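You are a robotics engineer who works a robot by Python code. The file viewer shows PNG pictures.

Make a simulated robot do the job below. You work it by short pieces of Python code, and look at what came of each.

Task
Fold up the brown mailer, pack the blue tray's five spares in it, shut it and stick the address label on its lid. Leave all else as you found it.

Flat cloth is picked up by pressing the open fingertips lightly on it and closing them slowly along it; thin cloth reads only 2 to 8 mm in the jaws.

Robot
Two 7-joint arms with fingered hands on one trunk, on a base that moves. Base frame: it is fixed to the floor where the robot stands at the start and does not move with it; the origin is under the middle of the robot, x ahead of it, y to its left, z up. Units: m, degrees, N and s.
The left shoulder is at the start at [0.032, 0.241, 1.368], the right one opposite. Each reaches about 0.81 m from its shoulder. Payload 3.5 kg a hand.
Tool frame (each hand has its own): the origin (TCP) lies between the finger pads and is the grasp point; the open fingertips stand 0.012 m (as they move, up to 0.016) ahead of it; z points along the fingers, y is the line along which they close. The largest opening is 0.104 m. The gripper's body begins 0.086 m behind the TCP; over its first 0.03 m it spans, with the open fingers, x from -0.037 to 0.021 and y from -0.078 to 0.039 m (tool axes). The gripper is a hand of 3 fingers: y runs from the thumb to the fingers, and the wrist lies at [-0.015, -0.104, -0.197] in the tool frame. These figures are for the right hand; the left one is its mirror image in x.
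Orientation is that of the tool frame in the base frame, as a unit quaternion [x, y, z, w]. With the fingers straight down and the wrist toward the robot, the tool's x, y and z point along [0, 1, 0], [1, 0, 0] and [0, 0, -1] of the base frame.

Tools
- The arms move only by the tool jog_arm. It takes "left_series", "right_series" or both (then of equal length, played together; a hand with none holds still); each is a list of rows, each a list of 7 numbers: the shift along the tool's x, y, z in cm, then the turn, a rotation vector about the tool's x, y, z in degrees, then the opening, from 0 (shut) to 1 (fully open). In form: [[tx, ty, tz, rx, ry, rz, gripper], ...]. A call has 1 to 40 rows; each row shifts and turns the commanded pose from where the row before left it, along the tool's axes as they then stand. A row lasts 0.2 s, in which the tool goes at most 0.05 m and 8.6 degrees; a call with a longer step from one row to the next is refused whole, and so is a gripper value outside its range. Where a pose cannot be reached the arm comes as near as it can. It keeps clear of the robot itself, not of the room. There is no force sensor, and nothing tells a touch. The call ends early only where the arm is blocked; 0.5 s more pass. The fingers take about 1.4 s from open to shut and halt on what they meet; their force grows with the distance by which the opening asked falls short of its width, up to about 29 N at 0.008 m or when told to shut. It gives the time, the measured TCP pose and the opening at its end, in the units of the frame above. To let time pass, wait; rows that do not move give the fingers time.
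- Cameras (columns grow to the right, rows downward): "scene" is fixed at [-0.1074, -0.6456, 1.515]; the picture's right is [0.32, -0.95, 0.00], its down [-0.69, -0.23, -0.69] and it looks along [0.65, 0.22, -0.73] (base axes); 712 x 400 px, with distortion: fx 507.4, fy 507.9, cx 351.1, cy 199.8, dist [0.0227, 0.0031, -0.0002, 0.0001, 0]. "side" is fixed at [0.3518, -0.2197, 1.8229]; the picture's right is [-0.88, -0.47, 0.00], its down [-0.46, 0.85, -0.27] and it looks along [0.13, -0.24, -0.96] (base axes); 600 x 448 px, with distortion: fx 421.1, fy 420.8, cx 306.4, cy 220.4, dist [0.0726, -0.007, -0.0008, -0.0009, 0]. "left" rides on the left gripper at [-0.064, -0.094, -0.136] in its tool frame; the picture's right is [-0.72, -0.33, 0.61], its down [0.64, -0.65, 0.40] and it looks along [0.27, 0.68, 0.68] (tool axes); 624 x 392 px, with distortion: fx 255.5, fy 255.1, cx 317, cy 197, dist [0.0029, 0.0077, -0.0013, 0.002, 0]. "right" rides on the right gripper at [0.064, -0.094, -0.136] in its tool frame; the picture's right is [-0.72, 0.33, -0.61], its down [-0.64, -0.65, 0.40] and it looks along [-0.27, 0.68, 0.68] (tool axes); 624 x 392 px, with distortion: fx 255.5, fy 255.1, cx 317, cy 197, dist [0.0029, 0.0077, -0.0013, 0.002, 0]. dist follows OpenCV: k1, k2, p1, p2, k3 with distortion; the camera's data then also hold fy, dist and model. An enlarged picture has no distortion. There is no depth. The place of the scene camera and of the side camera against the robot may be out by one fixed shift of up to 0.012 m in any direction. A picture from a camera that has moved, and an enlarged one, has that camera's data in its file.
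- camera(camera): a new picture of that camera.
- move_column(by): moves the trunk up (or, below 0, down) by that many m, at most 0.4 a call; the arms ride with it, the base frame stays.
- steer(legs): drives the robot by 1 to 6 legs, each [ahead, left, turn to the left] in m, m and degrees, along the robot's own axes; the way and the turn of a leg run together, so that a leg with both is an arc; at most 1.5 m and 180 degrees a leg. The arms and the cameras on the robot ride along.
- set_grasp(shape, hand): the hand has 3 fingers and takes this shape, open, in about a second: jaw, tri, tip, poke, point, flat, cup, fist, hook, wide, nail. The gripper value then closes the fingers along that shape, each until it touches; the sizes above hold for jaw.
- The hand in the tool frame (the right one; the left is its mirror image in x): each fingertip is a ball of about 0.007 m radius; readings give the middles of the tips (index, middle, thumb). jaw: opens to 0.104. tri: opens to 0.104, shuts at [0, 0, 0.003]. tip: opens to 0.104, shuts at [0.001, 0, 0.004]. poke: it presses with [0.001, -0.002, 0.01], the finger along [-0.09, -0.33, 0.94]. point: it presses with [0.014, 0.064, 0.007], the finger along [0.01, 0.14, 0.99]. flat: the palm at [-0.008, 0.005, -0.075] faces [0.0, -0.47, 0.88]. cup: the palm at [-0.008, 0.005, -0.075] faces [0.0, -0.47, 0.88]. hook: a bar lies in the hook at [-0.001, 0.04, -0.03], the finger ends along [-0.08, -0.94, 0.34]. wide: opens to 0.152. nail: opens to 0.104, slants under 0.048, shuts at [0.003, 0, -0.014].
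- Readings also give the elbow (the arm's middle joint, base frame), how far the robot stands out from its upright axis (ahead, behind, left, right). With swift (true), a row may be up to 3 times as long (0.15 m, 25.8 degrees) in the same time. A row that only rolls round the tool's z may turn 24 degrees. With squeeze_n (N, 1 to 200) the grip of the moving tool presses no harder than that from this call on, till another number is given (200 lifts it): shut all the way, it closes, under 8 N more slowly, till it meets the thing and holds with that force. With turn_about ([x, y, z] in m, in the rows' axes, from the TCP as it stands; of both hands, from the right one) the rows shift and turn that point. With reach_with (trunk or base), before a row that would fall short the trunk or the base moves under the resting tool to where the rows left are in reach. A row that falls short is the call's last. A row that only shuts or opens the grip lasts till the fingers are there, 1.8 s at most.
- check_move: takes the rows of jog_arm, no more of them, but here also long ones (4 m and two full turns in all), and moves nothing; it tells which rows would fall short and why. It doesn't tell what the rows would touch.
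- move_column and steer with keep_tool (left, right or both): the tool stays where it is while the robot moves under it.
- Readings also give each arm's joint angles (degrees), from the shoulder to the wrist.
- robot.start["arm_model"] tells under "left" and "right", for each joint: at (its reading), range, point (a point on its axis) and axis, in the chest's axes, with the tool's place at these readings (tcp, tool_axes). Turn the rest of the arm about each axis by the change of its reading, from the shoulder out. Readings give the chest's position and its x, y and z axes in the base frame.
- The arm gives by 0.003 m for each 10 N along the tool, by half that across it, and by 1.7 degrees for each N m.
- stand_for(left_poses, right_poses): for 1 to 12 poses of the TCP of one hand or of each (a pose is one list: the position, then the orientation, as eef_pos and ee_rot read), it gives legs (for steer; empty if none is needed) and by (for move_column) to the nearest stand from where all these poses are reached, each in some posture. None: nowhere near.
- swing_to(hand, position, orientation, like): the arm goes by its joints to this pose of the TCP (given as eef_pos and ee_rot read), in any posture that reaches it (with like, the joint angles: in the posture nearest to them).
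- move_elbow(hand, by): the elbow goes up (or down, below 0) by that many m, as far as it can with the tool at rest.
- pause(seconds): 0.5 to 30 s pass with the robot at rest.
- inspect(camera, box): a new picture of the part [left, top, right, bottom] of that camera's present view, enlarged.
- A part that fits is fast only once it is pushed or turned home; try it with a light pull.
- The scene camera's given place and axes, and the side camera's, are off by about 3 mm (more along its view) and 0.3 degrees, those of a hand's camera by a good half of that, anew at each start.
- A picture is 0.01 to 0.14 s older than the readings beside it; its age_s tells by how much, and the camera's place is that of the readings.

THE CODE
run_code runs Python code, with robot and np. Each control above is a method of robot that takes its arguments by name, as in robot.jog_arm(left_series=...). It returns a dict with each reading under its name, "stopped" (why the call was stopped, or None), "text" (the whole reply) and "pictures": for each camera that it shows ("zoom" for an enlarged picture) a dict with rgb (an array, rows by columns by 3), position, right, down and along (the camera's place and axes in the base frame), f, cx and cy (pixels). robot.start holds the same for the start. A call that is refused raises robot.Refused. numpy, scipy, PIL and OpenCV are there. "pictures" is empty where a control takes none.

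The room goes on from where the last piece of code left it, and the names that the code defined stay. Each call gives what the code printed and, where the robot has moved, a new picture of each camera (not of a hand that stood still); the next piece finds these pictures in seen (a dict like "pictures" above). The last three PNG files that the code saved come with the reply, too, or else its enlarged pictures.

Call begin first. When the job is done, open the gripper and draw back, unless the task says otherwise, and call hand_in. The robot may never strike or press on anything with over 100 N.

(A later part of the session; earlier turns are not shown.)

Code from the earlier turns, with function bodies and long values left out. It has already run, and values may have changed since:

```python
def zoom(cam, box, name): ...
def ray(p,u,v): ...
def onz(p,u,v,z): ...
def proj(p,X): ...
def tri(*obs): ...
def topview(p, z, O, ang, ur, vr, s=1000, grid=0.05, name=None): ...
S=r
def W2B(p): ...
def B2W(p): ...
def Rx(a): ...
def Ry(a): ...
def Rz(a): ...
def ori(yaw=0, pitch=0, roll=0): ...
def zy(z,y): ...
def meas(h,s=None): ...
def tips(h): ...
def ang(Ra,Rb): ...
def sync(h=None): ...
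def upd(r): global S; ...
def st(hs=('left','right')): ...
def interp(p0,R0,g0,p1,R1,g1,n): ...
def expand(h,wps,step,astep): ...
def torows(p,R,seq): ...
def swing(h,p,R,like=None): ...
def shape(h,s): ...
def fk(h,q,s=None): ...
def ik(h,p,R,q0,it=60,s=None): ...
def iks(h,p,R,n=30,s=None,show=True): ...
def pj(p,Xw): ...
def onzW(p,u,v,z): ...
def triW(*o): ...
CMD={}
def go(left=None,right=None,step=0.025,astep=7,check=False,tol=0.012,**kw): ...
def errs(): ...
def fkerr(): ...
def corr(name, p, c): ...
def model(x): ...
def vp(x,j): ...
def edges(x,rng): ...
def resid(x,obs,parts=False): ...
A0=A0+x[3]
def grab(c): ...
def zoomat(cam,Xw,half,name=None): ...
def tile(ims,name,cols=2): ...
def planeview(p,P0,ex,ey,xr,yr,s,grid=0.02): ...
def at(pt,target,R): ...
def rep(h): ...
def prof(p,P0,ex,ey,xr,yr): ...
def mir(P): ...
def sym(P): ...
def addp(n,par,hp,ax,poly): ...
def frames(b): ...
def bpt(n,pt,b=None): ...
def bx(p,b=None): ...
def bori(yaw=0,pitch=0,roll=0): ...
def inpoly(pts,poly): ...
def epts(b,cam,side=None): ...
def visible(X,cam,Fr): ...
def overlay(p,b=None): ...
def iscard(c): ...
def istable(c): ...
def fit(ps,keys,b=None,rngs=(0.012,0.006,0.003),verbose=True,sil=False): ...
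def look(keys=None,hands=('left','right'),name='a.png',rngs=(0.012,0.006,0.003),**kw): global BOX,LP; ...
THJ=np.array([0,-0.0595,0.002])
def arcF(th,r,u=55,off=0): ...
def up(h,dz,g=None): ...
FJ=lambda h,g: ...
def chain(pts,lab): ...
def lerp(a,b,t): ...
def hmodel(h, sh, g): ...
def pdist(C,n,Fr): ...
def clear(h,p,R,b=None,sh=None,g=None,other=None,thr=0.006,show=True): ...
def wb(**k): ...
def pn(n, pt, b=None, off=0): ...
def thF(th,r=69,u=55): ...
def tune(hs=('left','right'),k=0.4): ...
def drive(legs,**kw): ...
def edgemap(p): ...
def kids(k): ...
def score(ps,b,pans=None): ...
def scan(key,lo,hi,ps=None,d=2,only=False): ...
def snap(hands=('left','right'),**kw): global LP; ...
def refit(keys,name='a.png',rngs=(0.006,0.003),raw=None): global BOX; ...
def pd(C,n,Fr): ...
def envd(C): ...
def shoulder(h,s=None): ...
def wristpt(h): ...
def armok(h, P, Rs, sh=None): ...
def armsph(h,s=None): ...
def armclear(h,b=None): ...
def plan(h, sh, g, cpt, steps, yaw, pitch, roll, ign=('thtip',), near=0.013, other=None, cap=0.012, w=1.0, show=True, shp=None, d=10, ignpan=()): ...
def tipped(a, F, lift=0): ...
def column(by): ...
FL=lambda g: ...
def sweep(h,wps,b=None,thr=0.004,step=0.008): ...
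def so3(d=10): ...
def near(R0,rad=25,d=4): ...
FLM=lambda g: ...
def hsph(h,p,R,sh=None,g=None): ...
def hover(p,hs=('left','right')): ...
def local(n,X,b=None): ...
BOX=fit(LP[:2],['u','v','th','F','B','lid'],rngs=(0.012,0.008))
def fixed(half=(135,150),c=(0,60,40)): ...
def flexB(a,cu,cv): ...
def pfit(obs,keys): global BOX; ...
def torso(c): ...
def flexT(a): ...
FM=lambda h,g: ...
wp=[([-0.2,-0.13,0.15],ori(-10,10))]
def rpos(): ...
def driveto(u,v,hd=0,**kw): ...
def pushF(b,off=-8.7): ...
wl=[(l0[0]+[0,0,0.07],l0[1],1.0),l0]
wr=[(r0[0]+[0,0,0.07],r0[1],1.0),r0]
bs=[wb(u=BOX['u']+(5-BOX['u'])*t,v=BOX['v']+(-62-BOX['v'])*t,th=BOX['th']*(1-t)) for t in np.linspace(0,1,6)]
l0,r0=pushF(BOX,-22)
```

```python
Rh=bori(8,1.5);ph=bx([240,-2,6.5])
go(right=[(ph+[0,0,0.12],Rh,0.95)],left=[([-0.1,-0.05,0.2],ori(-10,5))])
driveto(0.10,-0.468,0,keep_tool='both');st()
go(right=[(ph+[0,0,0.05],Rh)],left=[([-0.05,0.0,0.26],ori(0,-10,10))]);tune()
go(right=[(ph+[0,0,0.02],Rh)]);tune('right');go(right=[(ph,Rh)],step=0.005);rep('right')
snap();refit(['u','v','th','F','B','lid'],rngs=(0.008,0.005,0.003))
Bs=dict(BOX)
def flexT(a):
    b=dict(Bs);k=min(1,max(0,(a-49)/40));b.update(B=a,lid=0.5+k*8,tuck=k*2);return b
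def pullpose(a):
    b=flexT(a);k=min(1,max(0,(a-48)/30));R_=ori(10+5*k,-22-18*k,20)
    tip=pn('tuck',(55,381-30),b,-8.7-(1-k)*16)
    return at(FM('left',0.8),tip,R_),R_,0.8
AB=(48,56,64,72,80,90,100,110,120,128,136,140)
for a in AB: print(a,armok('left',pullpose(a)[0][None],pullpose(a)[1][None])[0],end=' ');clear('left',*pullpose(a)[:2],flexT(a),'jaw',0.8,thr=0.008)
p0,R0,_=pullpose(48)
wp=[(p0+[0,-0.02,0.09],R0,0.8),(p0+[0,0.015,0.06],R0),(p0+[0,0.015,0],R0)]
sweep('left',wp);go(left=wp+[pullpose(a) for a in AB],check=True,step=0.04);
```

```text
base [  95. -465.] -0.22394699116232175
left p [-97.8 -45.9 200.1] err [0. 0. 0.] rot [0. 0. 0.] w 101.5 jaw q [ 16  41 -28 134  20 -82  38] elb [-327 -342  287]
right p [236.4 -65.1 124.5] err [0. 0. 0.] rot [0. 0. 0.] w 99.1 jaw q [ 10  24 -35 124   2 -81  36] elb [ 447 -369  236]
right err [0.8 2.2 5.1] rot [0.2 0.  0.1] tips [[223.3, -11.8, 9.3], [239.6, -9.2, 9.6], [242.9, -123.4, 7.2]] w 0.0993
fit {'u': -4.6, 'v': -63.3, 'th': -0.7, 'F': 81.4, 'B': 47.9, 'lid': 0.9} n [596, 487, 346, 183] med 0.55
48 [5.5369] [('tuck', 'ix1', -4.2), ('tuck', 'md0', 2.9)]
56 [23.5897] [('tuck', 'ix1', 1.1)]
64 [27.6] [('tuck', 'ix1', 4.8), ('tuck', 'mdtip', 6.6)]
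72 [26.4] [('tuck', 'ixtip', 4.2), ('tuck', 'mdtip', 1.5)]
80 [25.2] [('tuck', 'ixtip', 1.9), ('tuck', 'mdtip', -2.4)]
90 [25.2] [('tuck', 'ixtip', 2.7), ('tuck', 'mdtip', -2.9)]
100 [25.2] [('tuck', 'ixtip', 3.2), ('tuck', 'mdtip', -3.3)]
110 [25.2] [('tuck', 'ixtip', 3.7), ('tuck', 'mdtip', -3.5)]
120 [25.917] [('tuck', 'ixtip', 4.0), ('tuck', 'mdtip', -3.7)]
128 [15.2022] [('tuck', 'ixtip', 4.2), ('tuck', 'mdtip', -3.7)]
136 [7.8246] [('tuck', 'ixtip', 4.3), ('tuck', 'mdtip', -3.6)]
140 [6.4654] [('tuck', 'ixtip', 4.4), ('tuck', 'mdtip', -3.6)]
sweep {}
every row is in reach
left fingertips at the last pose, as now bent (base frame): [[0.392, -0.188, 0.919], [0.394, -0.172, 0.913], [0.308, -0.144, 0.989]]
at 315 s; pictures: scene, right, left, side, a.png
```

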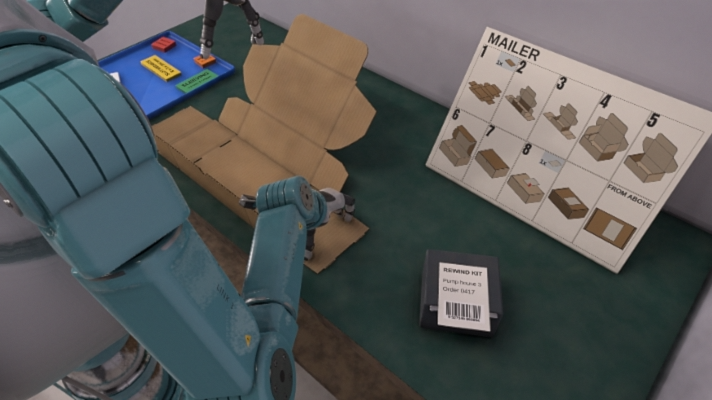

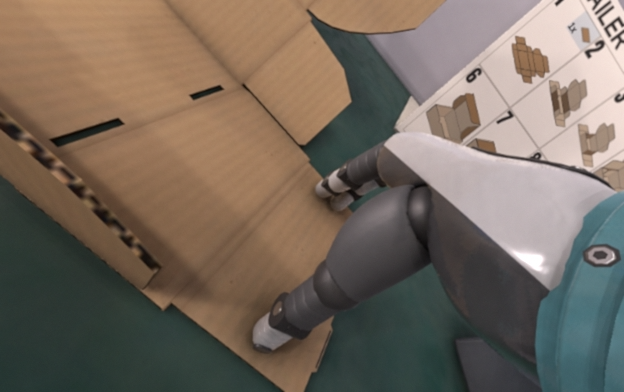

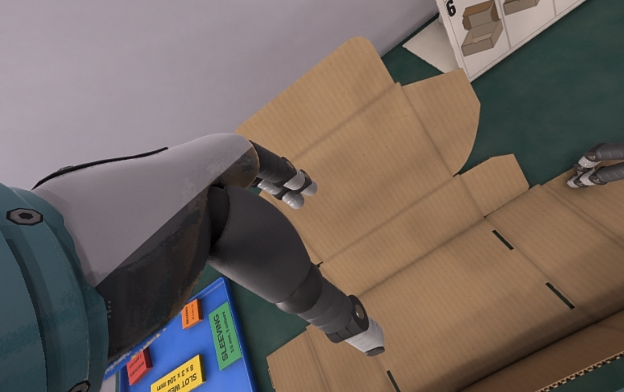

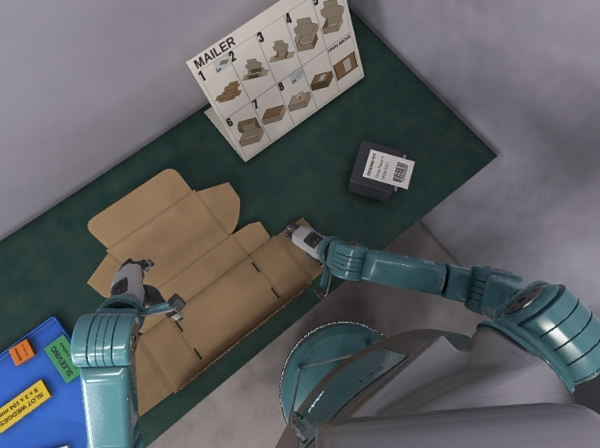

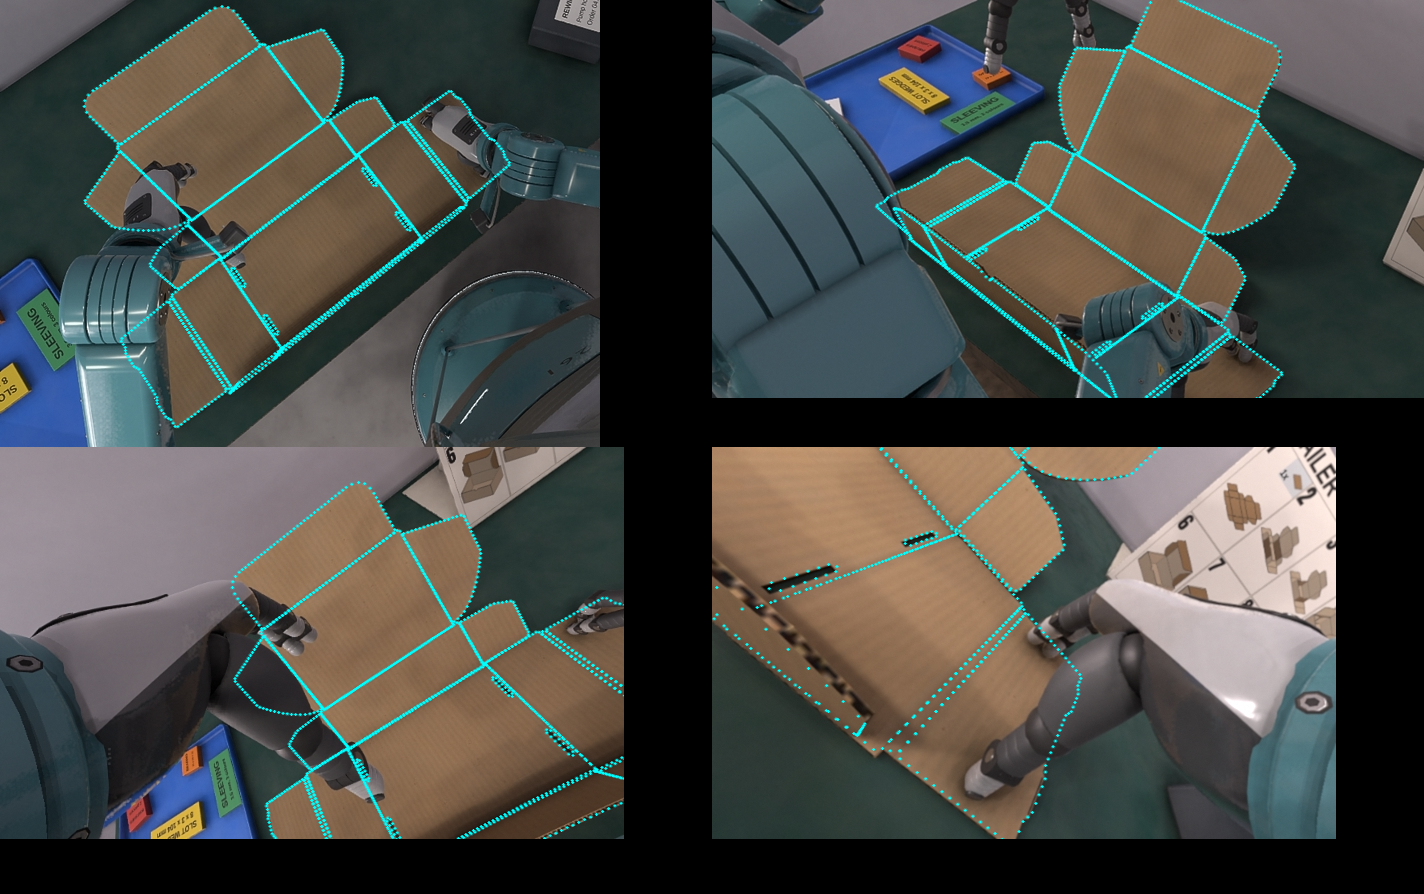

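```python
BOX['F']=84
go(left=wp[:2],step=0.025);tune('left');go(left=wp[2:],step=0.012);rep('left')
go(left=[pullpose(a) for a in AB[:5]],step=0.012);rep('left')
snap();BOX.update(flexT(80));scan('B',66,90);scan('lid',-4,30)
refit(['u','v','th','F','B','lid','tuck'],name='b.png',rngs=(0.012,0.008,0.005,0.003))
if abs(BOX['th']-Bs['th'])<2 and BOX['lid']<14:
    go(left=[pullpose(a) for a in AB[5:7]],step=0.012);rep('left')
    snap();BOX.update(B=100);scan('B',80,110);scan('lid',-4,40)
    refit(['u','v','th','F','B','lid','tuck'],rngs=(0.012,0.008,0.005,0.003))
```

```text
left err [-0.8 -1.1  1.1] rot [ 0.1 -0.1  0.2] tips [[61.0, 227.9, 193.1], [45.1, 226.0, 186.1], [59.1, 135.4, 226.7]] w 0.081
left err [ 0.9 -0.7  1.5] rot [0.4 0.  0.3] tips [[60.7, 46.8, 277.0], [44.6, 43.4, 272.6], [53.6, -33.6, 335.8]] w 0.0802
scan B 80.0 peak 31.4 med 16.3
scan lid 8.0 peak 18.2 med 8.9
fit {'u': -4.9, 'v': -63.8, 'th': -0.7, 'F': 81.9, 'B': 81.4, 'lid': 4.8, 'tuck': 1.5} n [633, 485, 423, 185] med 0.55
left err [ 1.6 -0.4  2.1] rot [0.5 0.1 0.3] tips [[60.1, -54.4, 270.6], [44.7, -59.5, 266.2], [53.1, -134.9, 329.4]] w 0.0807
scan B 104.0 peak 24.0 med 10.4
scan lid 4.0 peak 15.7 med 7.4
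fit {'u': -4.7, 'v': -64.3, 'th': -0.7, 'F': 82.0, 'B': 100.4, 'lid': 9.7, 'tuck': -0.6} n [431, 463, 293, 184] med 0.68
at 326 s; pictures: scene, right, left, side, b.png, a.png
```

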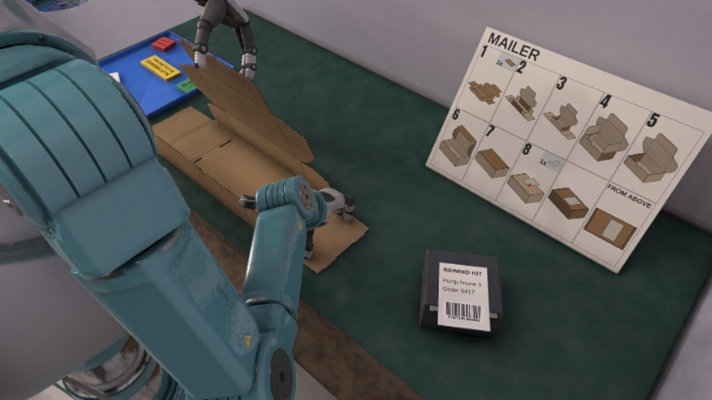

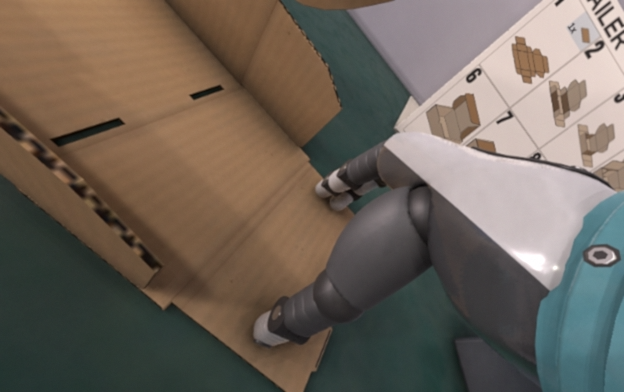

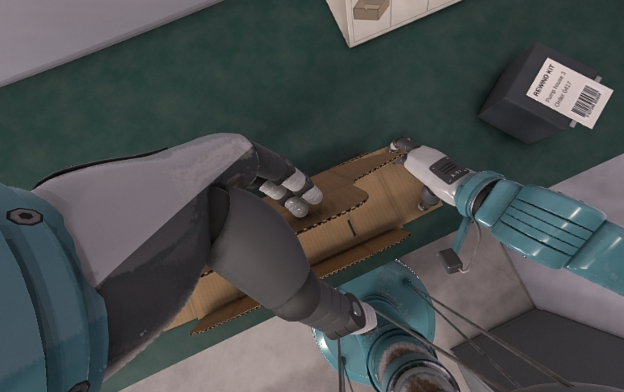

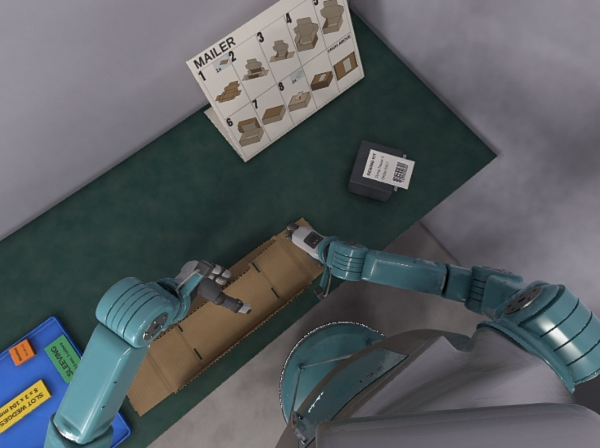

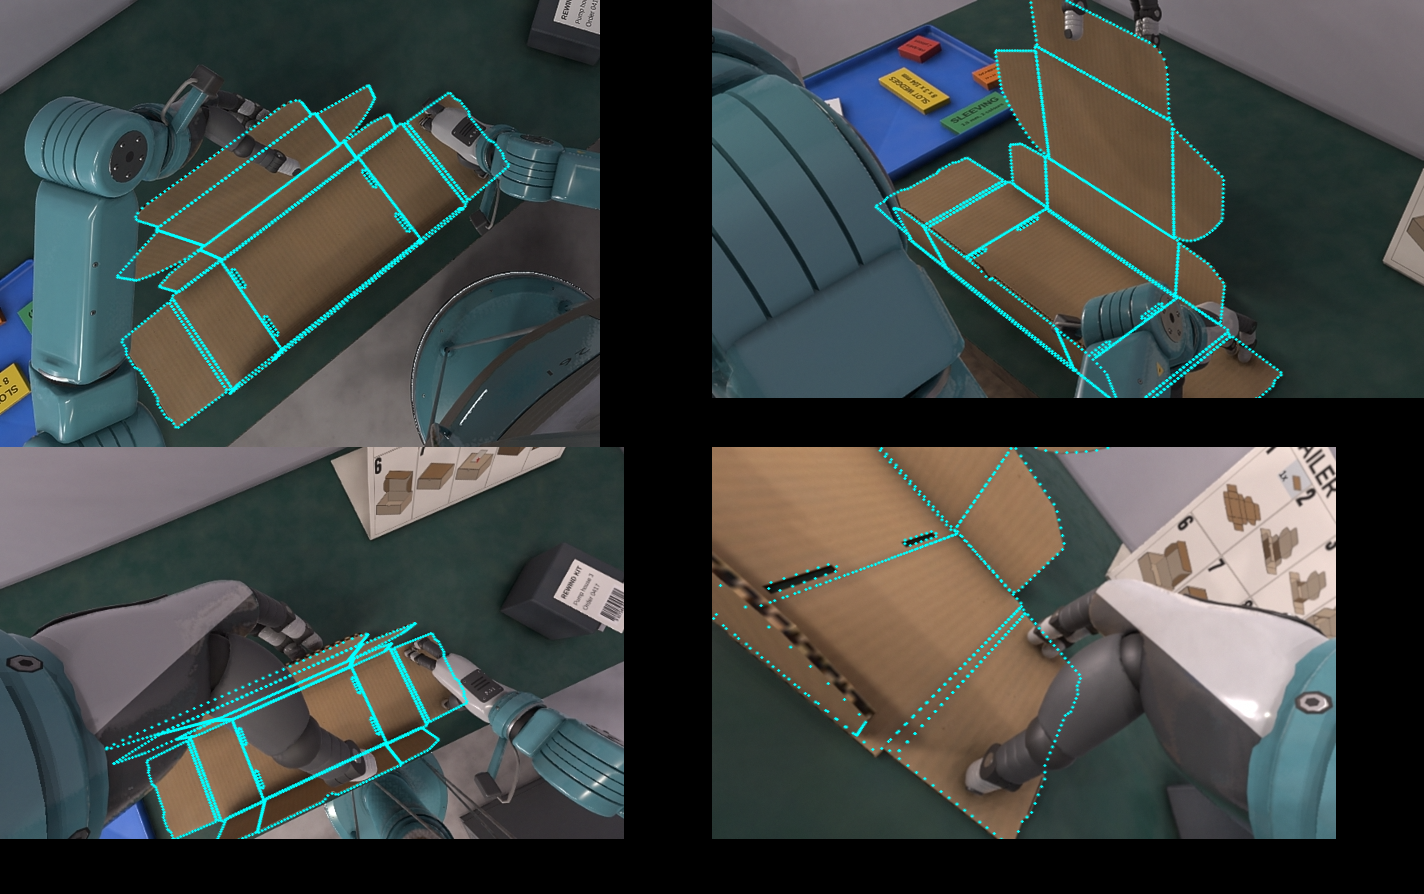

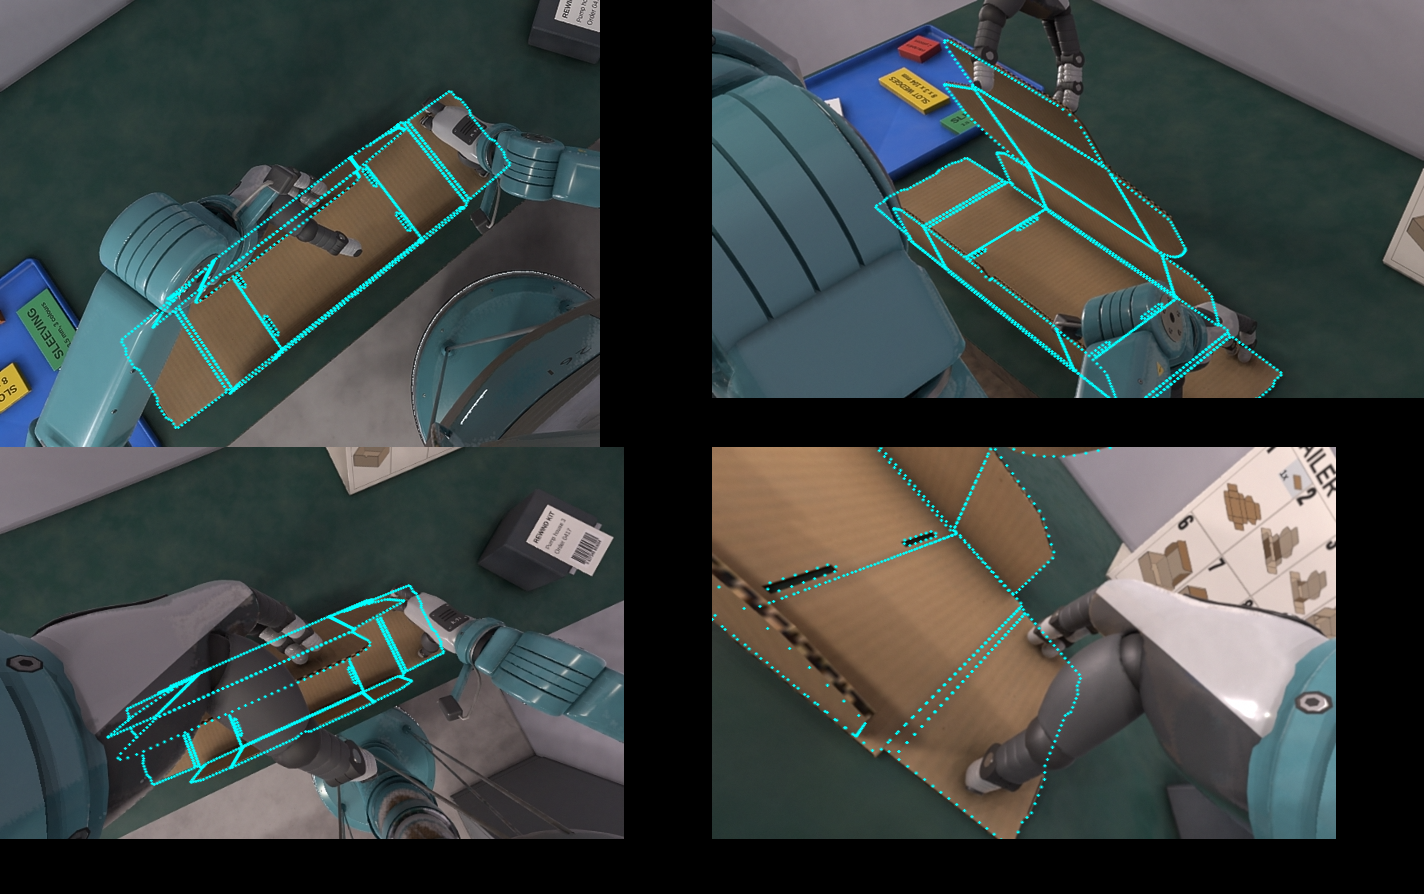

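```python
for a in (120,128,134,140): print(a,end=' ');clear('right',*meas('right'),flexT(a),thr=0.02)
go(left=[pullpose(a) for a in (108,116,124,131)],step=0.012);rep('left');st(['left'])
snap();BOX.update(B=131,lid=8,tuck=1);scan('B',116,140);scan('lid',-4,40)
refit(['u','v','th','B','lid','tuck'],name='b.png',rngs=(0.012,0.008,0.005,0.003))
go(left=[pullpose(a) for a in (122,112,102,92,82,72)],step=0.02);upd(robot.pause(seconds=1))
snap();BOX.update(B=86,lid=2,tuck=0);scan('B',70,110);scan('lid',-6,30)
refit(['u','v','th','F','B','lid','tuck'],rngs=(0.008,0.005,0.003));clear('left',*meas('left'),thr=0.03)
```

```text
120 [('SR', 'ixtip', 20.0), ('PR', 'ixtip', 13.7), ('IR', 'thtip', -0.6), ('IR', 'ixtip', 1.4), ('IR', 'mdtip', 0.5), ('table', 'thtip', 2.4)]
128 [('SR', 'ixtip', 20.0), ('PR', 'ixtip', 13.7), ('IR', 'thtip', -0.6), ('IR', 'ixtip', 1.4), ('IR', 'mdtip', 0.5), ('table', 'thtip', 2.4)]
134 [('SR', 'ixtip', 20.0), ('PR', 'ixtip', 13.7), ('IR', 'thtip', -0.6), ('IR', 'ixtip', 1.4), ('IR', 'mdtip', 0.5), ('table', 'thtip', 2.4)]
140 [('SR', 'ixtip', 20.0), ('PR', 'ixtip', 13.7), ('IR', 'thtip', -0.6), ('IR', 'ixtip', 1.4), ('IR', 'mdtip', 0.5), ('table', 'thtip', 2.4)]
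left err [ 0.5 -1.5  0.9] rot [0.4 0.  0.3] tips [[57.4, -182.6, 196.0], [41.5, -186.8, 192.7], [50.3, -263.0, 254.8]] w 0.0805
left p [  49.5 -221.2  226.6] err [ 0.5 -1.5  0.9] rot [0.4 0.  0.3] w 80.5 jaw q [ 43  38 -60 141  58 -94 100] elb [-304 -244  323]
scan B 132.0 peak 23.1 med 13.4
scan lid 8.0 peak 13.1 med 5.5
fit {'u': -4.9, 'v': -63.4, 'th': -0.7, 'B': 130.8, 'lid': 10.4, 'tuck': 0.4} n [411, 395, 262, 134] med 0.63
scan B 98.0 peak 31.8 med 15.1
scan lid 2.0 peak 18.6 med 7.1
fit {'u': -4.9, 'v': -64.0, 'th': -0.7, 'F': 81.8, 'B': 98.3, 'lid': 1.7, 'tuck': 1.5} n [606, 484, 301, 178] med 0.67
[]
at 337 s; pictures: scene, left, side, b.png, a.png
```

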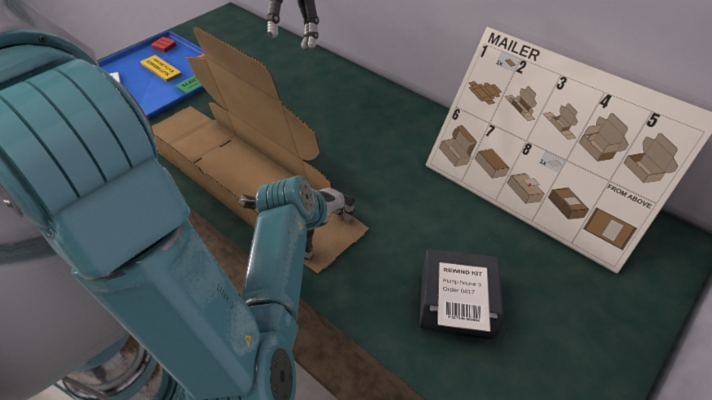

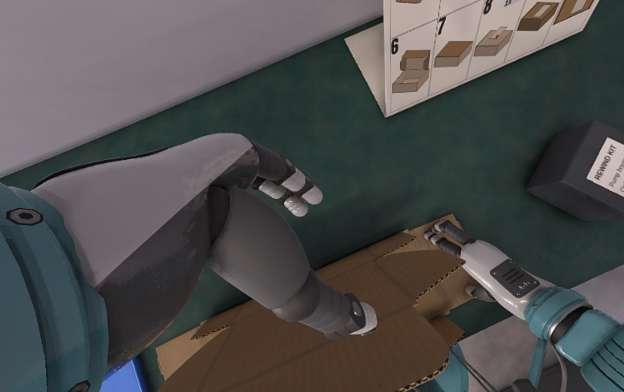

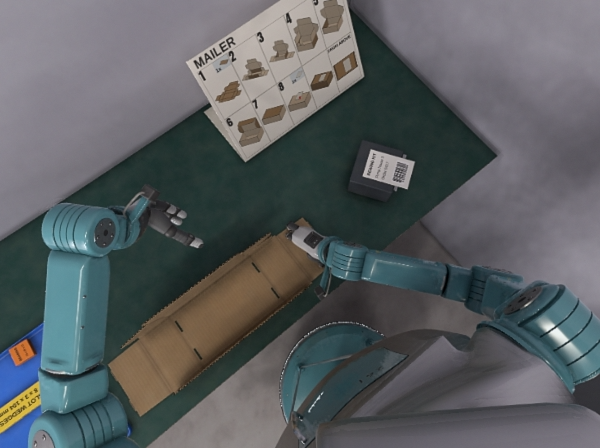

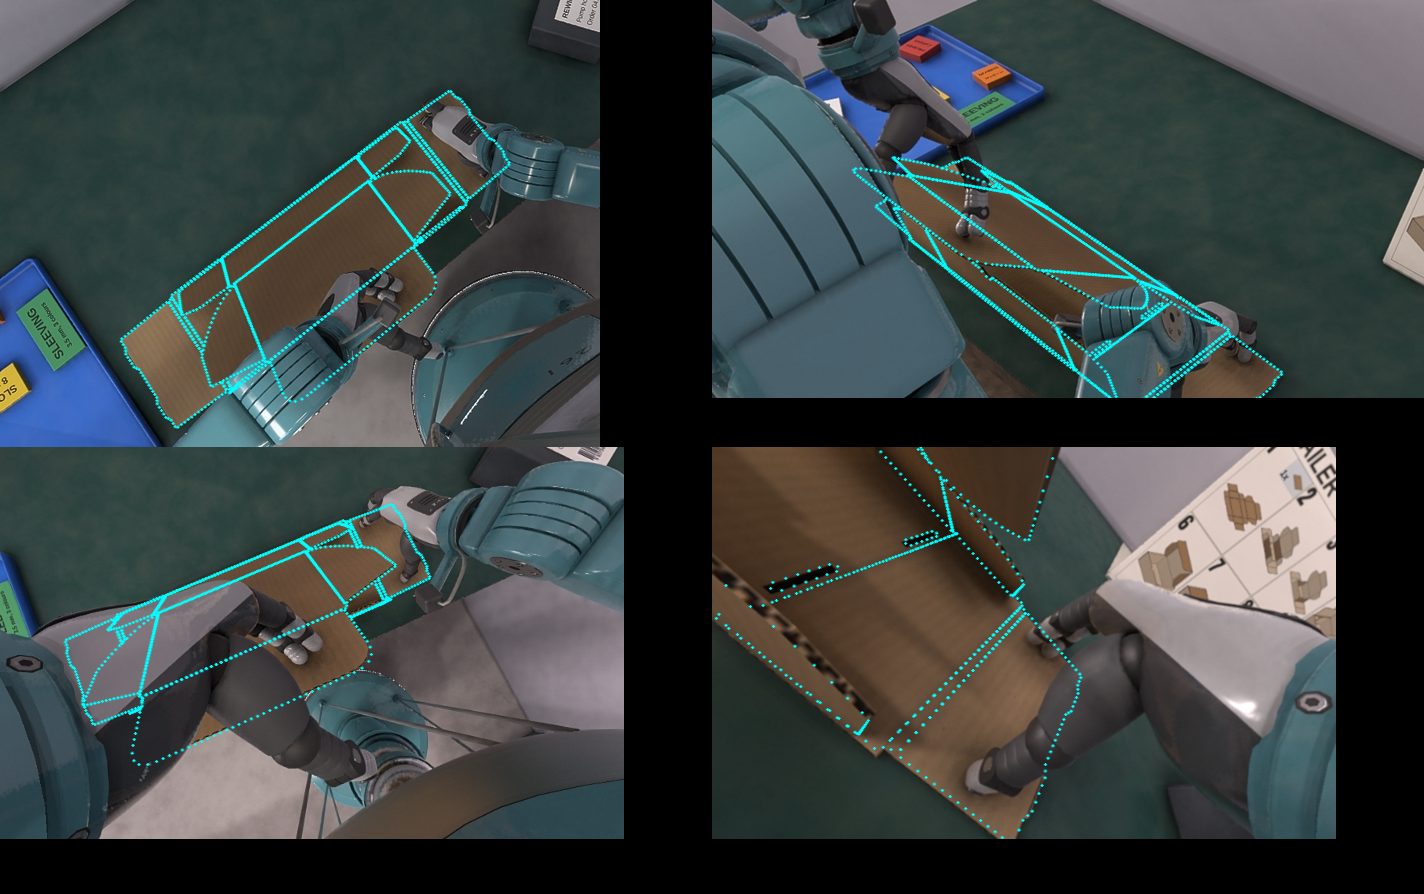

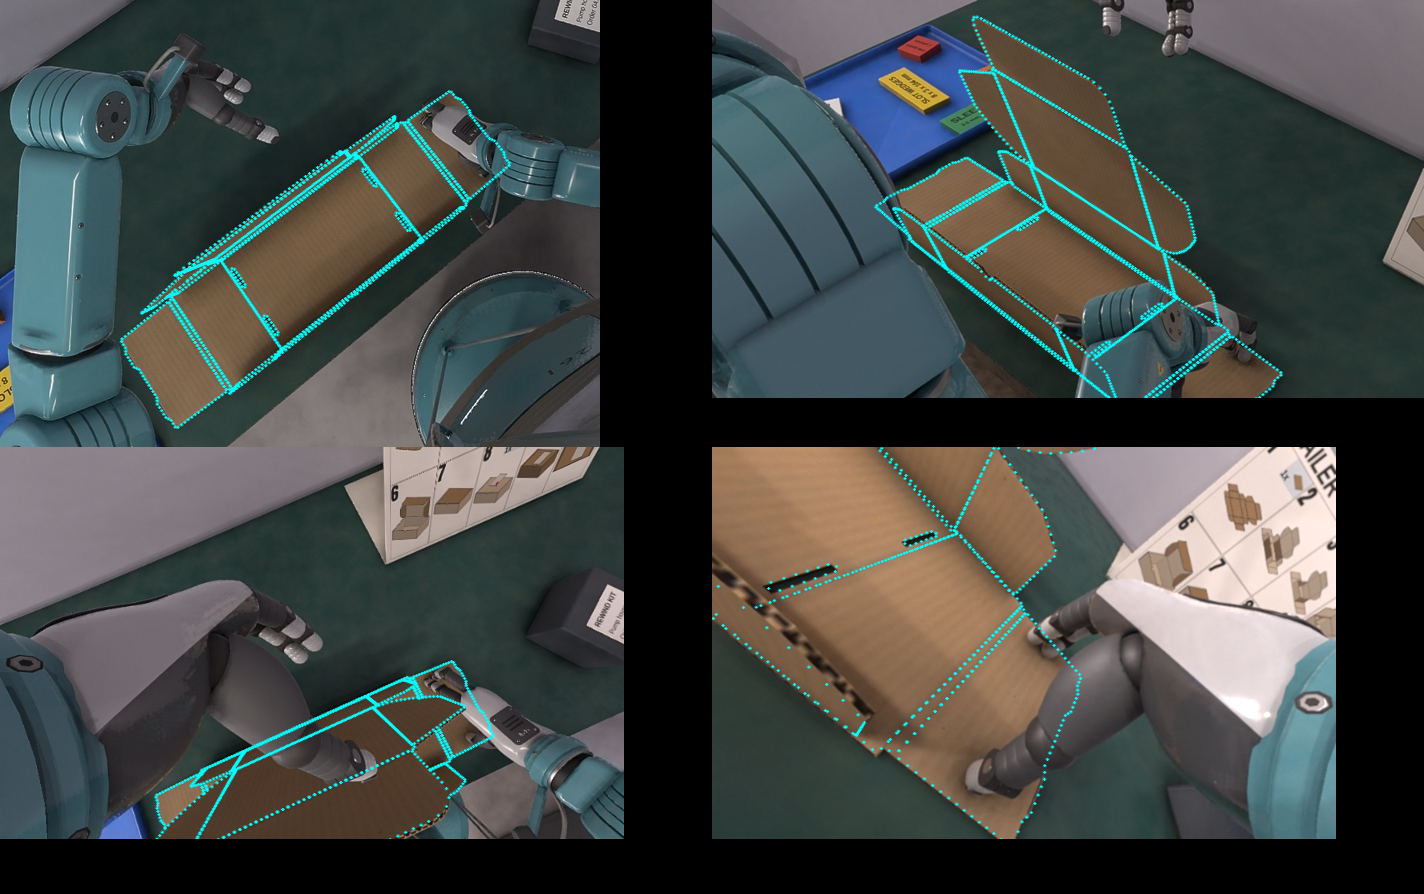

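```python
TJ=lambda g:np.array([0,-0.0075-0.052*g,0.002])
def backT(a):
    b=dict(Bs);k=min(1,max(0,(97-a)/35));b.update(B=a,lid=1.5-k*8,tuck=-k*2);return b
def backpose(a):
    R_=ori(-5,10,15);return at(TJ(0.8),pn('tuck',(45,381-25),backT(a),8.7),R_),R_,0.8
for a in (104,98,85,70,60,52): print(a,armok('left',backpose(a)[0][None],backpose(a)[1][None])[0],end=' ');clear('left',*backpose(a)[:2],backT(min(a,98)),'jaw',0.8,thr=0.008)
p0,R0,_=backpose(103)
wp=[(CMD['left'][0]+[0,0,0.07],None),(p0+[0,0,0.07],R0),(p0,R0)]
sweep('left',wp);go(left=wp+[backpose(a) for a in (95,85,75,65,55)],check=True,step=0.04)
go(left=wp,step=0.025)
def backto(a):
    go(left=[backpose(x) for x in list(range(95,int(a),-10))+[a]],step=0.015)
    snap();BOX.update(backT(a));scan('B',a-10,a+14);refit(['u','v','th','B','lid','tuck'],name='b.png',rngs=(0.012,0.008,0.005,0.003))
    go(left=[backpose(x) for x in list(range(int(a)+8,103,8))+[103]],step=0.015);upd(robot.pause(seconds=1))
    snap();BOX.update(B=92,lid=0,tuck=0);scan('B',76,104);refit(['u','v','th','F','B','lid','tuck'],rngs=(0.008,0.005,0.003))
backto(62)
```

```text
104 [27.6] []
98 [28.731] [('tuck', 'th1', -4.8)]
85 [30.] [('tuck', 'thtip', -0.1)]
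70 [30.] [('tuck', 'thtip', -0.0)]
60 [28.5848] [('tuck', 'thtip', 0.1)]
52 [16.1922] [('tuck', 'thtip', 0.2)]
sweep {}
every row is in reach
left fingertips at the last pose, as now bent (base frame): [[0.838, -0.373, 0.999], [0.845, -0.359, 0.995], [0.752, -0.326, 0.982]]
scan B 62.0 peak 25.4 med 15.1
fit {'u': -4.9, 'v': -63.7, 'th': -0.7, 'B': 58.9, 'lid': -3.3, 'tuck': 0.8} n [591, 484, 52, 187] med 0.46
scan B 102.0 peak 15.1 med 12.6
fit {'u': -5.1, 'v': -63.8, 'th': -0.7, 'F': 81.9, 'B': 100.7, 'lid': 2.6, 'tuck': 3.3} n [374, 324, 137, 165] med 0.52
at 353 s; pictures: scene, left, side, b.png, a.png
```

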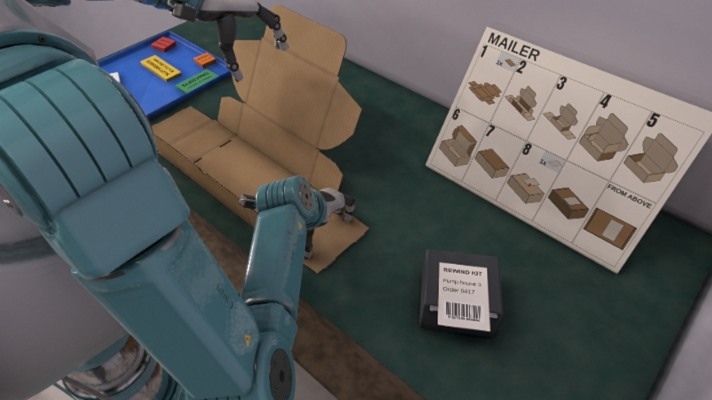

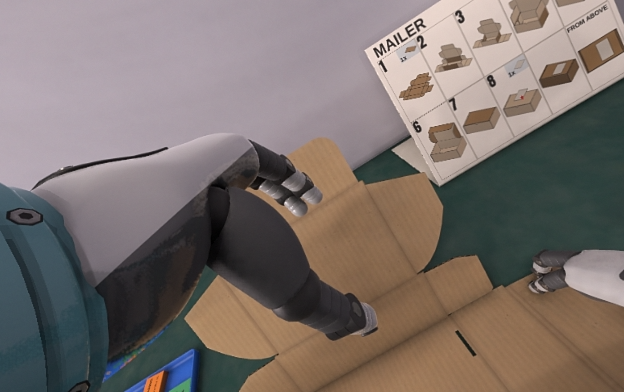

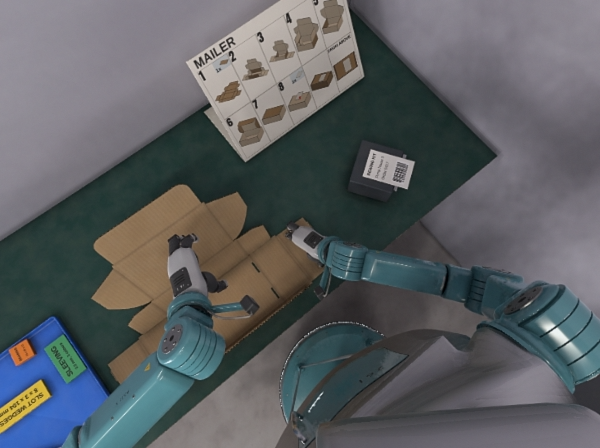

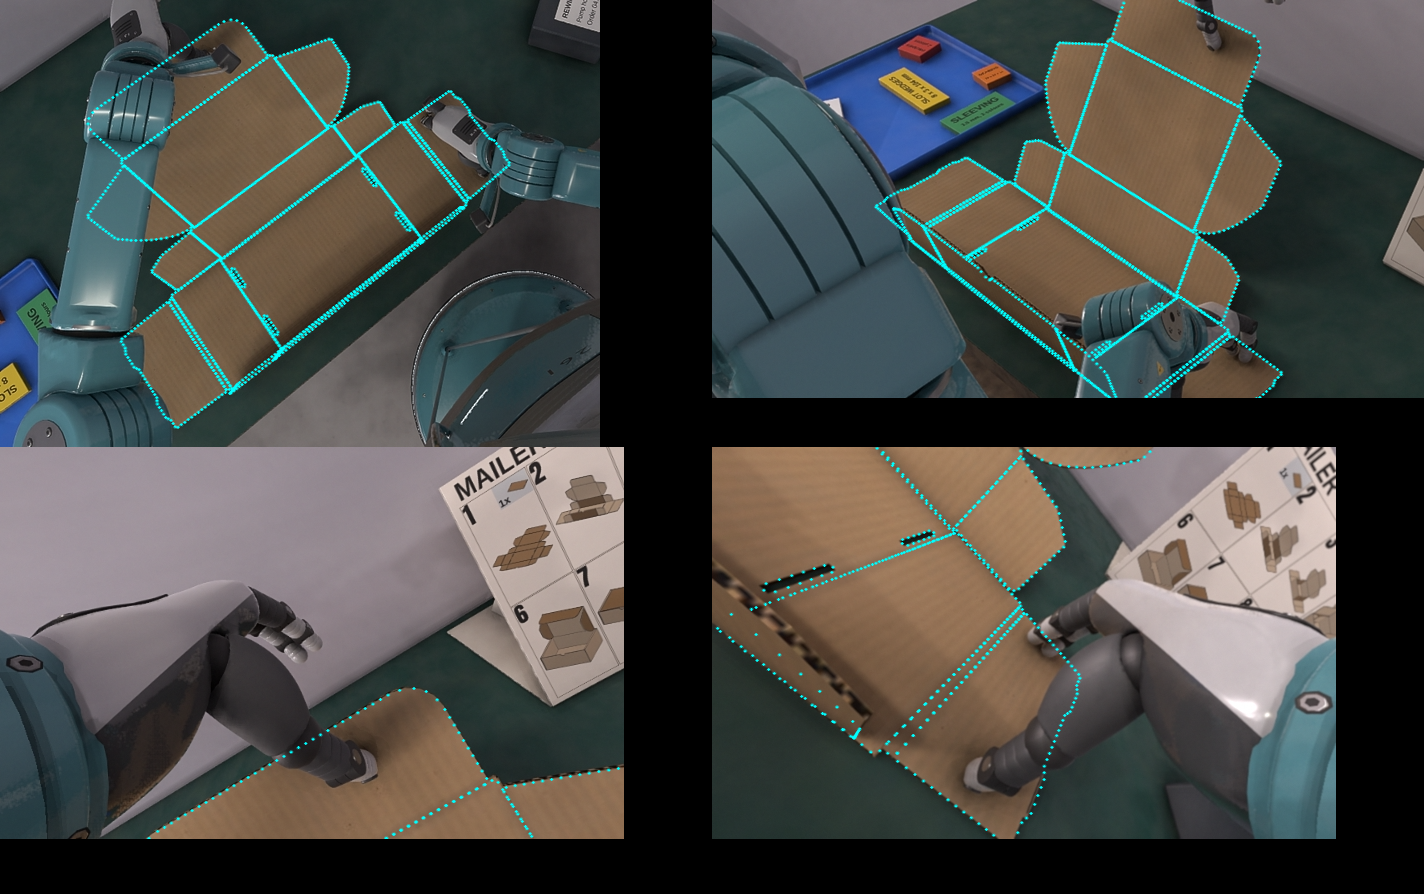

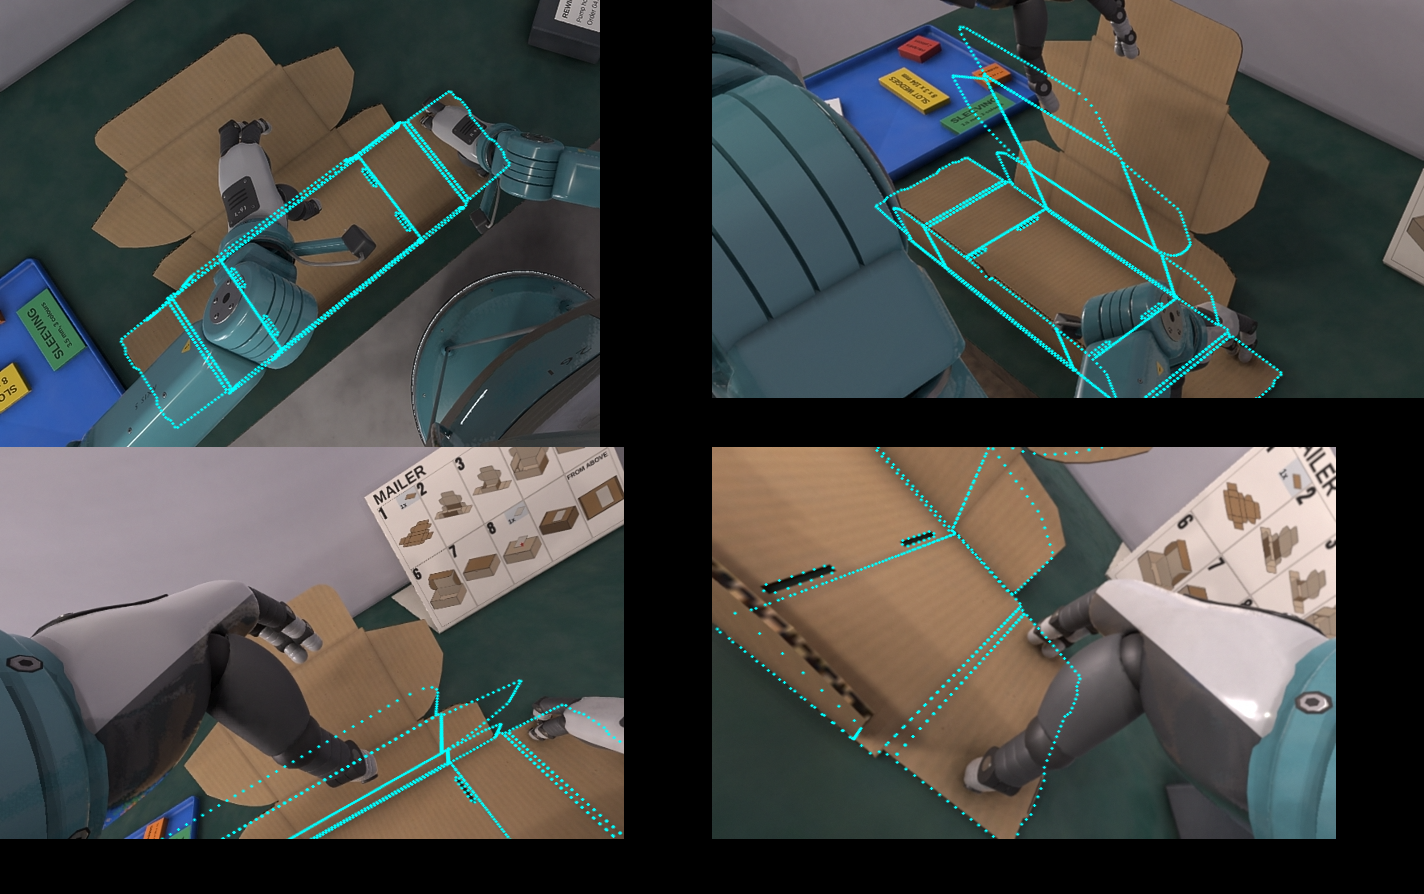

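```python
BOX.update(B=66,lid=0,tuck=0);scan('B',54,80);refit(['u','v','th','B','lid','tuck'],name='x.png',rngs=(0.008,0.005,0.003))
p0,R0,_=pullpose(58)
wp=[(CMD['left'][0]+[0,0,0.07],None),(p0+[0,0.0,0.08],R0,0.8),(p0,R0)]
sweep('left',wp);go(left=wp)
def fwdto(a,a0=64):
    go(left=[pullpose(x) for x in list(range(a0,int(a),8))+[a]],step=0.015)
    snap();BOX.update(flexT(a));refit(['u','v','th','B','lid','tuck'],name='b.png',rngs=(0.012,0.008,0.005,0.003))
    go(left=[pullpose(x) for x in list(range(int(a)-10,75,-10))+[74]],step=0.015);upd(robot.pause(seconds=1.5))
    snap();BOX.update(B=88,lid=1,tuck=0);scan('B',66,110);refit(['u','v','th','B','lid','tuck'],rngs=(0.008,0.005,0.003));clear('left',*meas('left'),thr=0.02)
fwdto(121)
```

```text
scan B 64.0 peak 34.5 med 19.2
fit {'u': -5.0, 'v': -63.7, 'th': -0.7, 'B': 65.0, 'lid': -3.1, 'tuck': 1.9} n [496, 466, 250, 190] med 0.47
sweep {}
fit {'u': -5.1, 'v': -63.6, 'th': -0.7, 'B': 122.7, 'lid': 7.5, 'tuck': 1.9} n [371, 335, 193, 157] med 0.45
scan B 92.0 peak 34.1 med 14.5
fit {'u': -5.1, 'v': -63.6, 'th': -0.6, 'B': 92.0, 'lid': 1.7, 'tuck': 0.6} n [628, 484, 491, 165] med 0.60
[('tuck', 'thtip', 17.1)]
at 372 s; pictures: scene, left, side, x.png, b.png, a.png
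```

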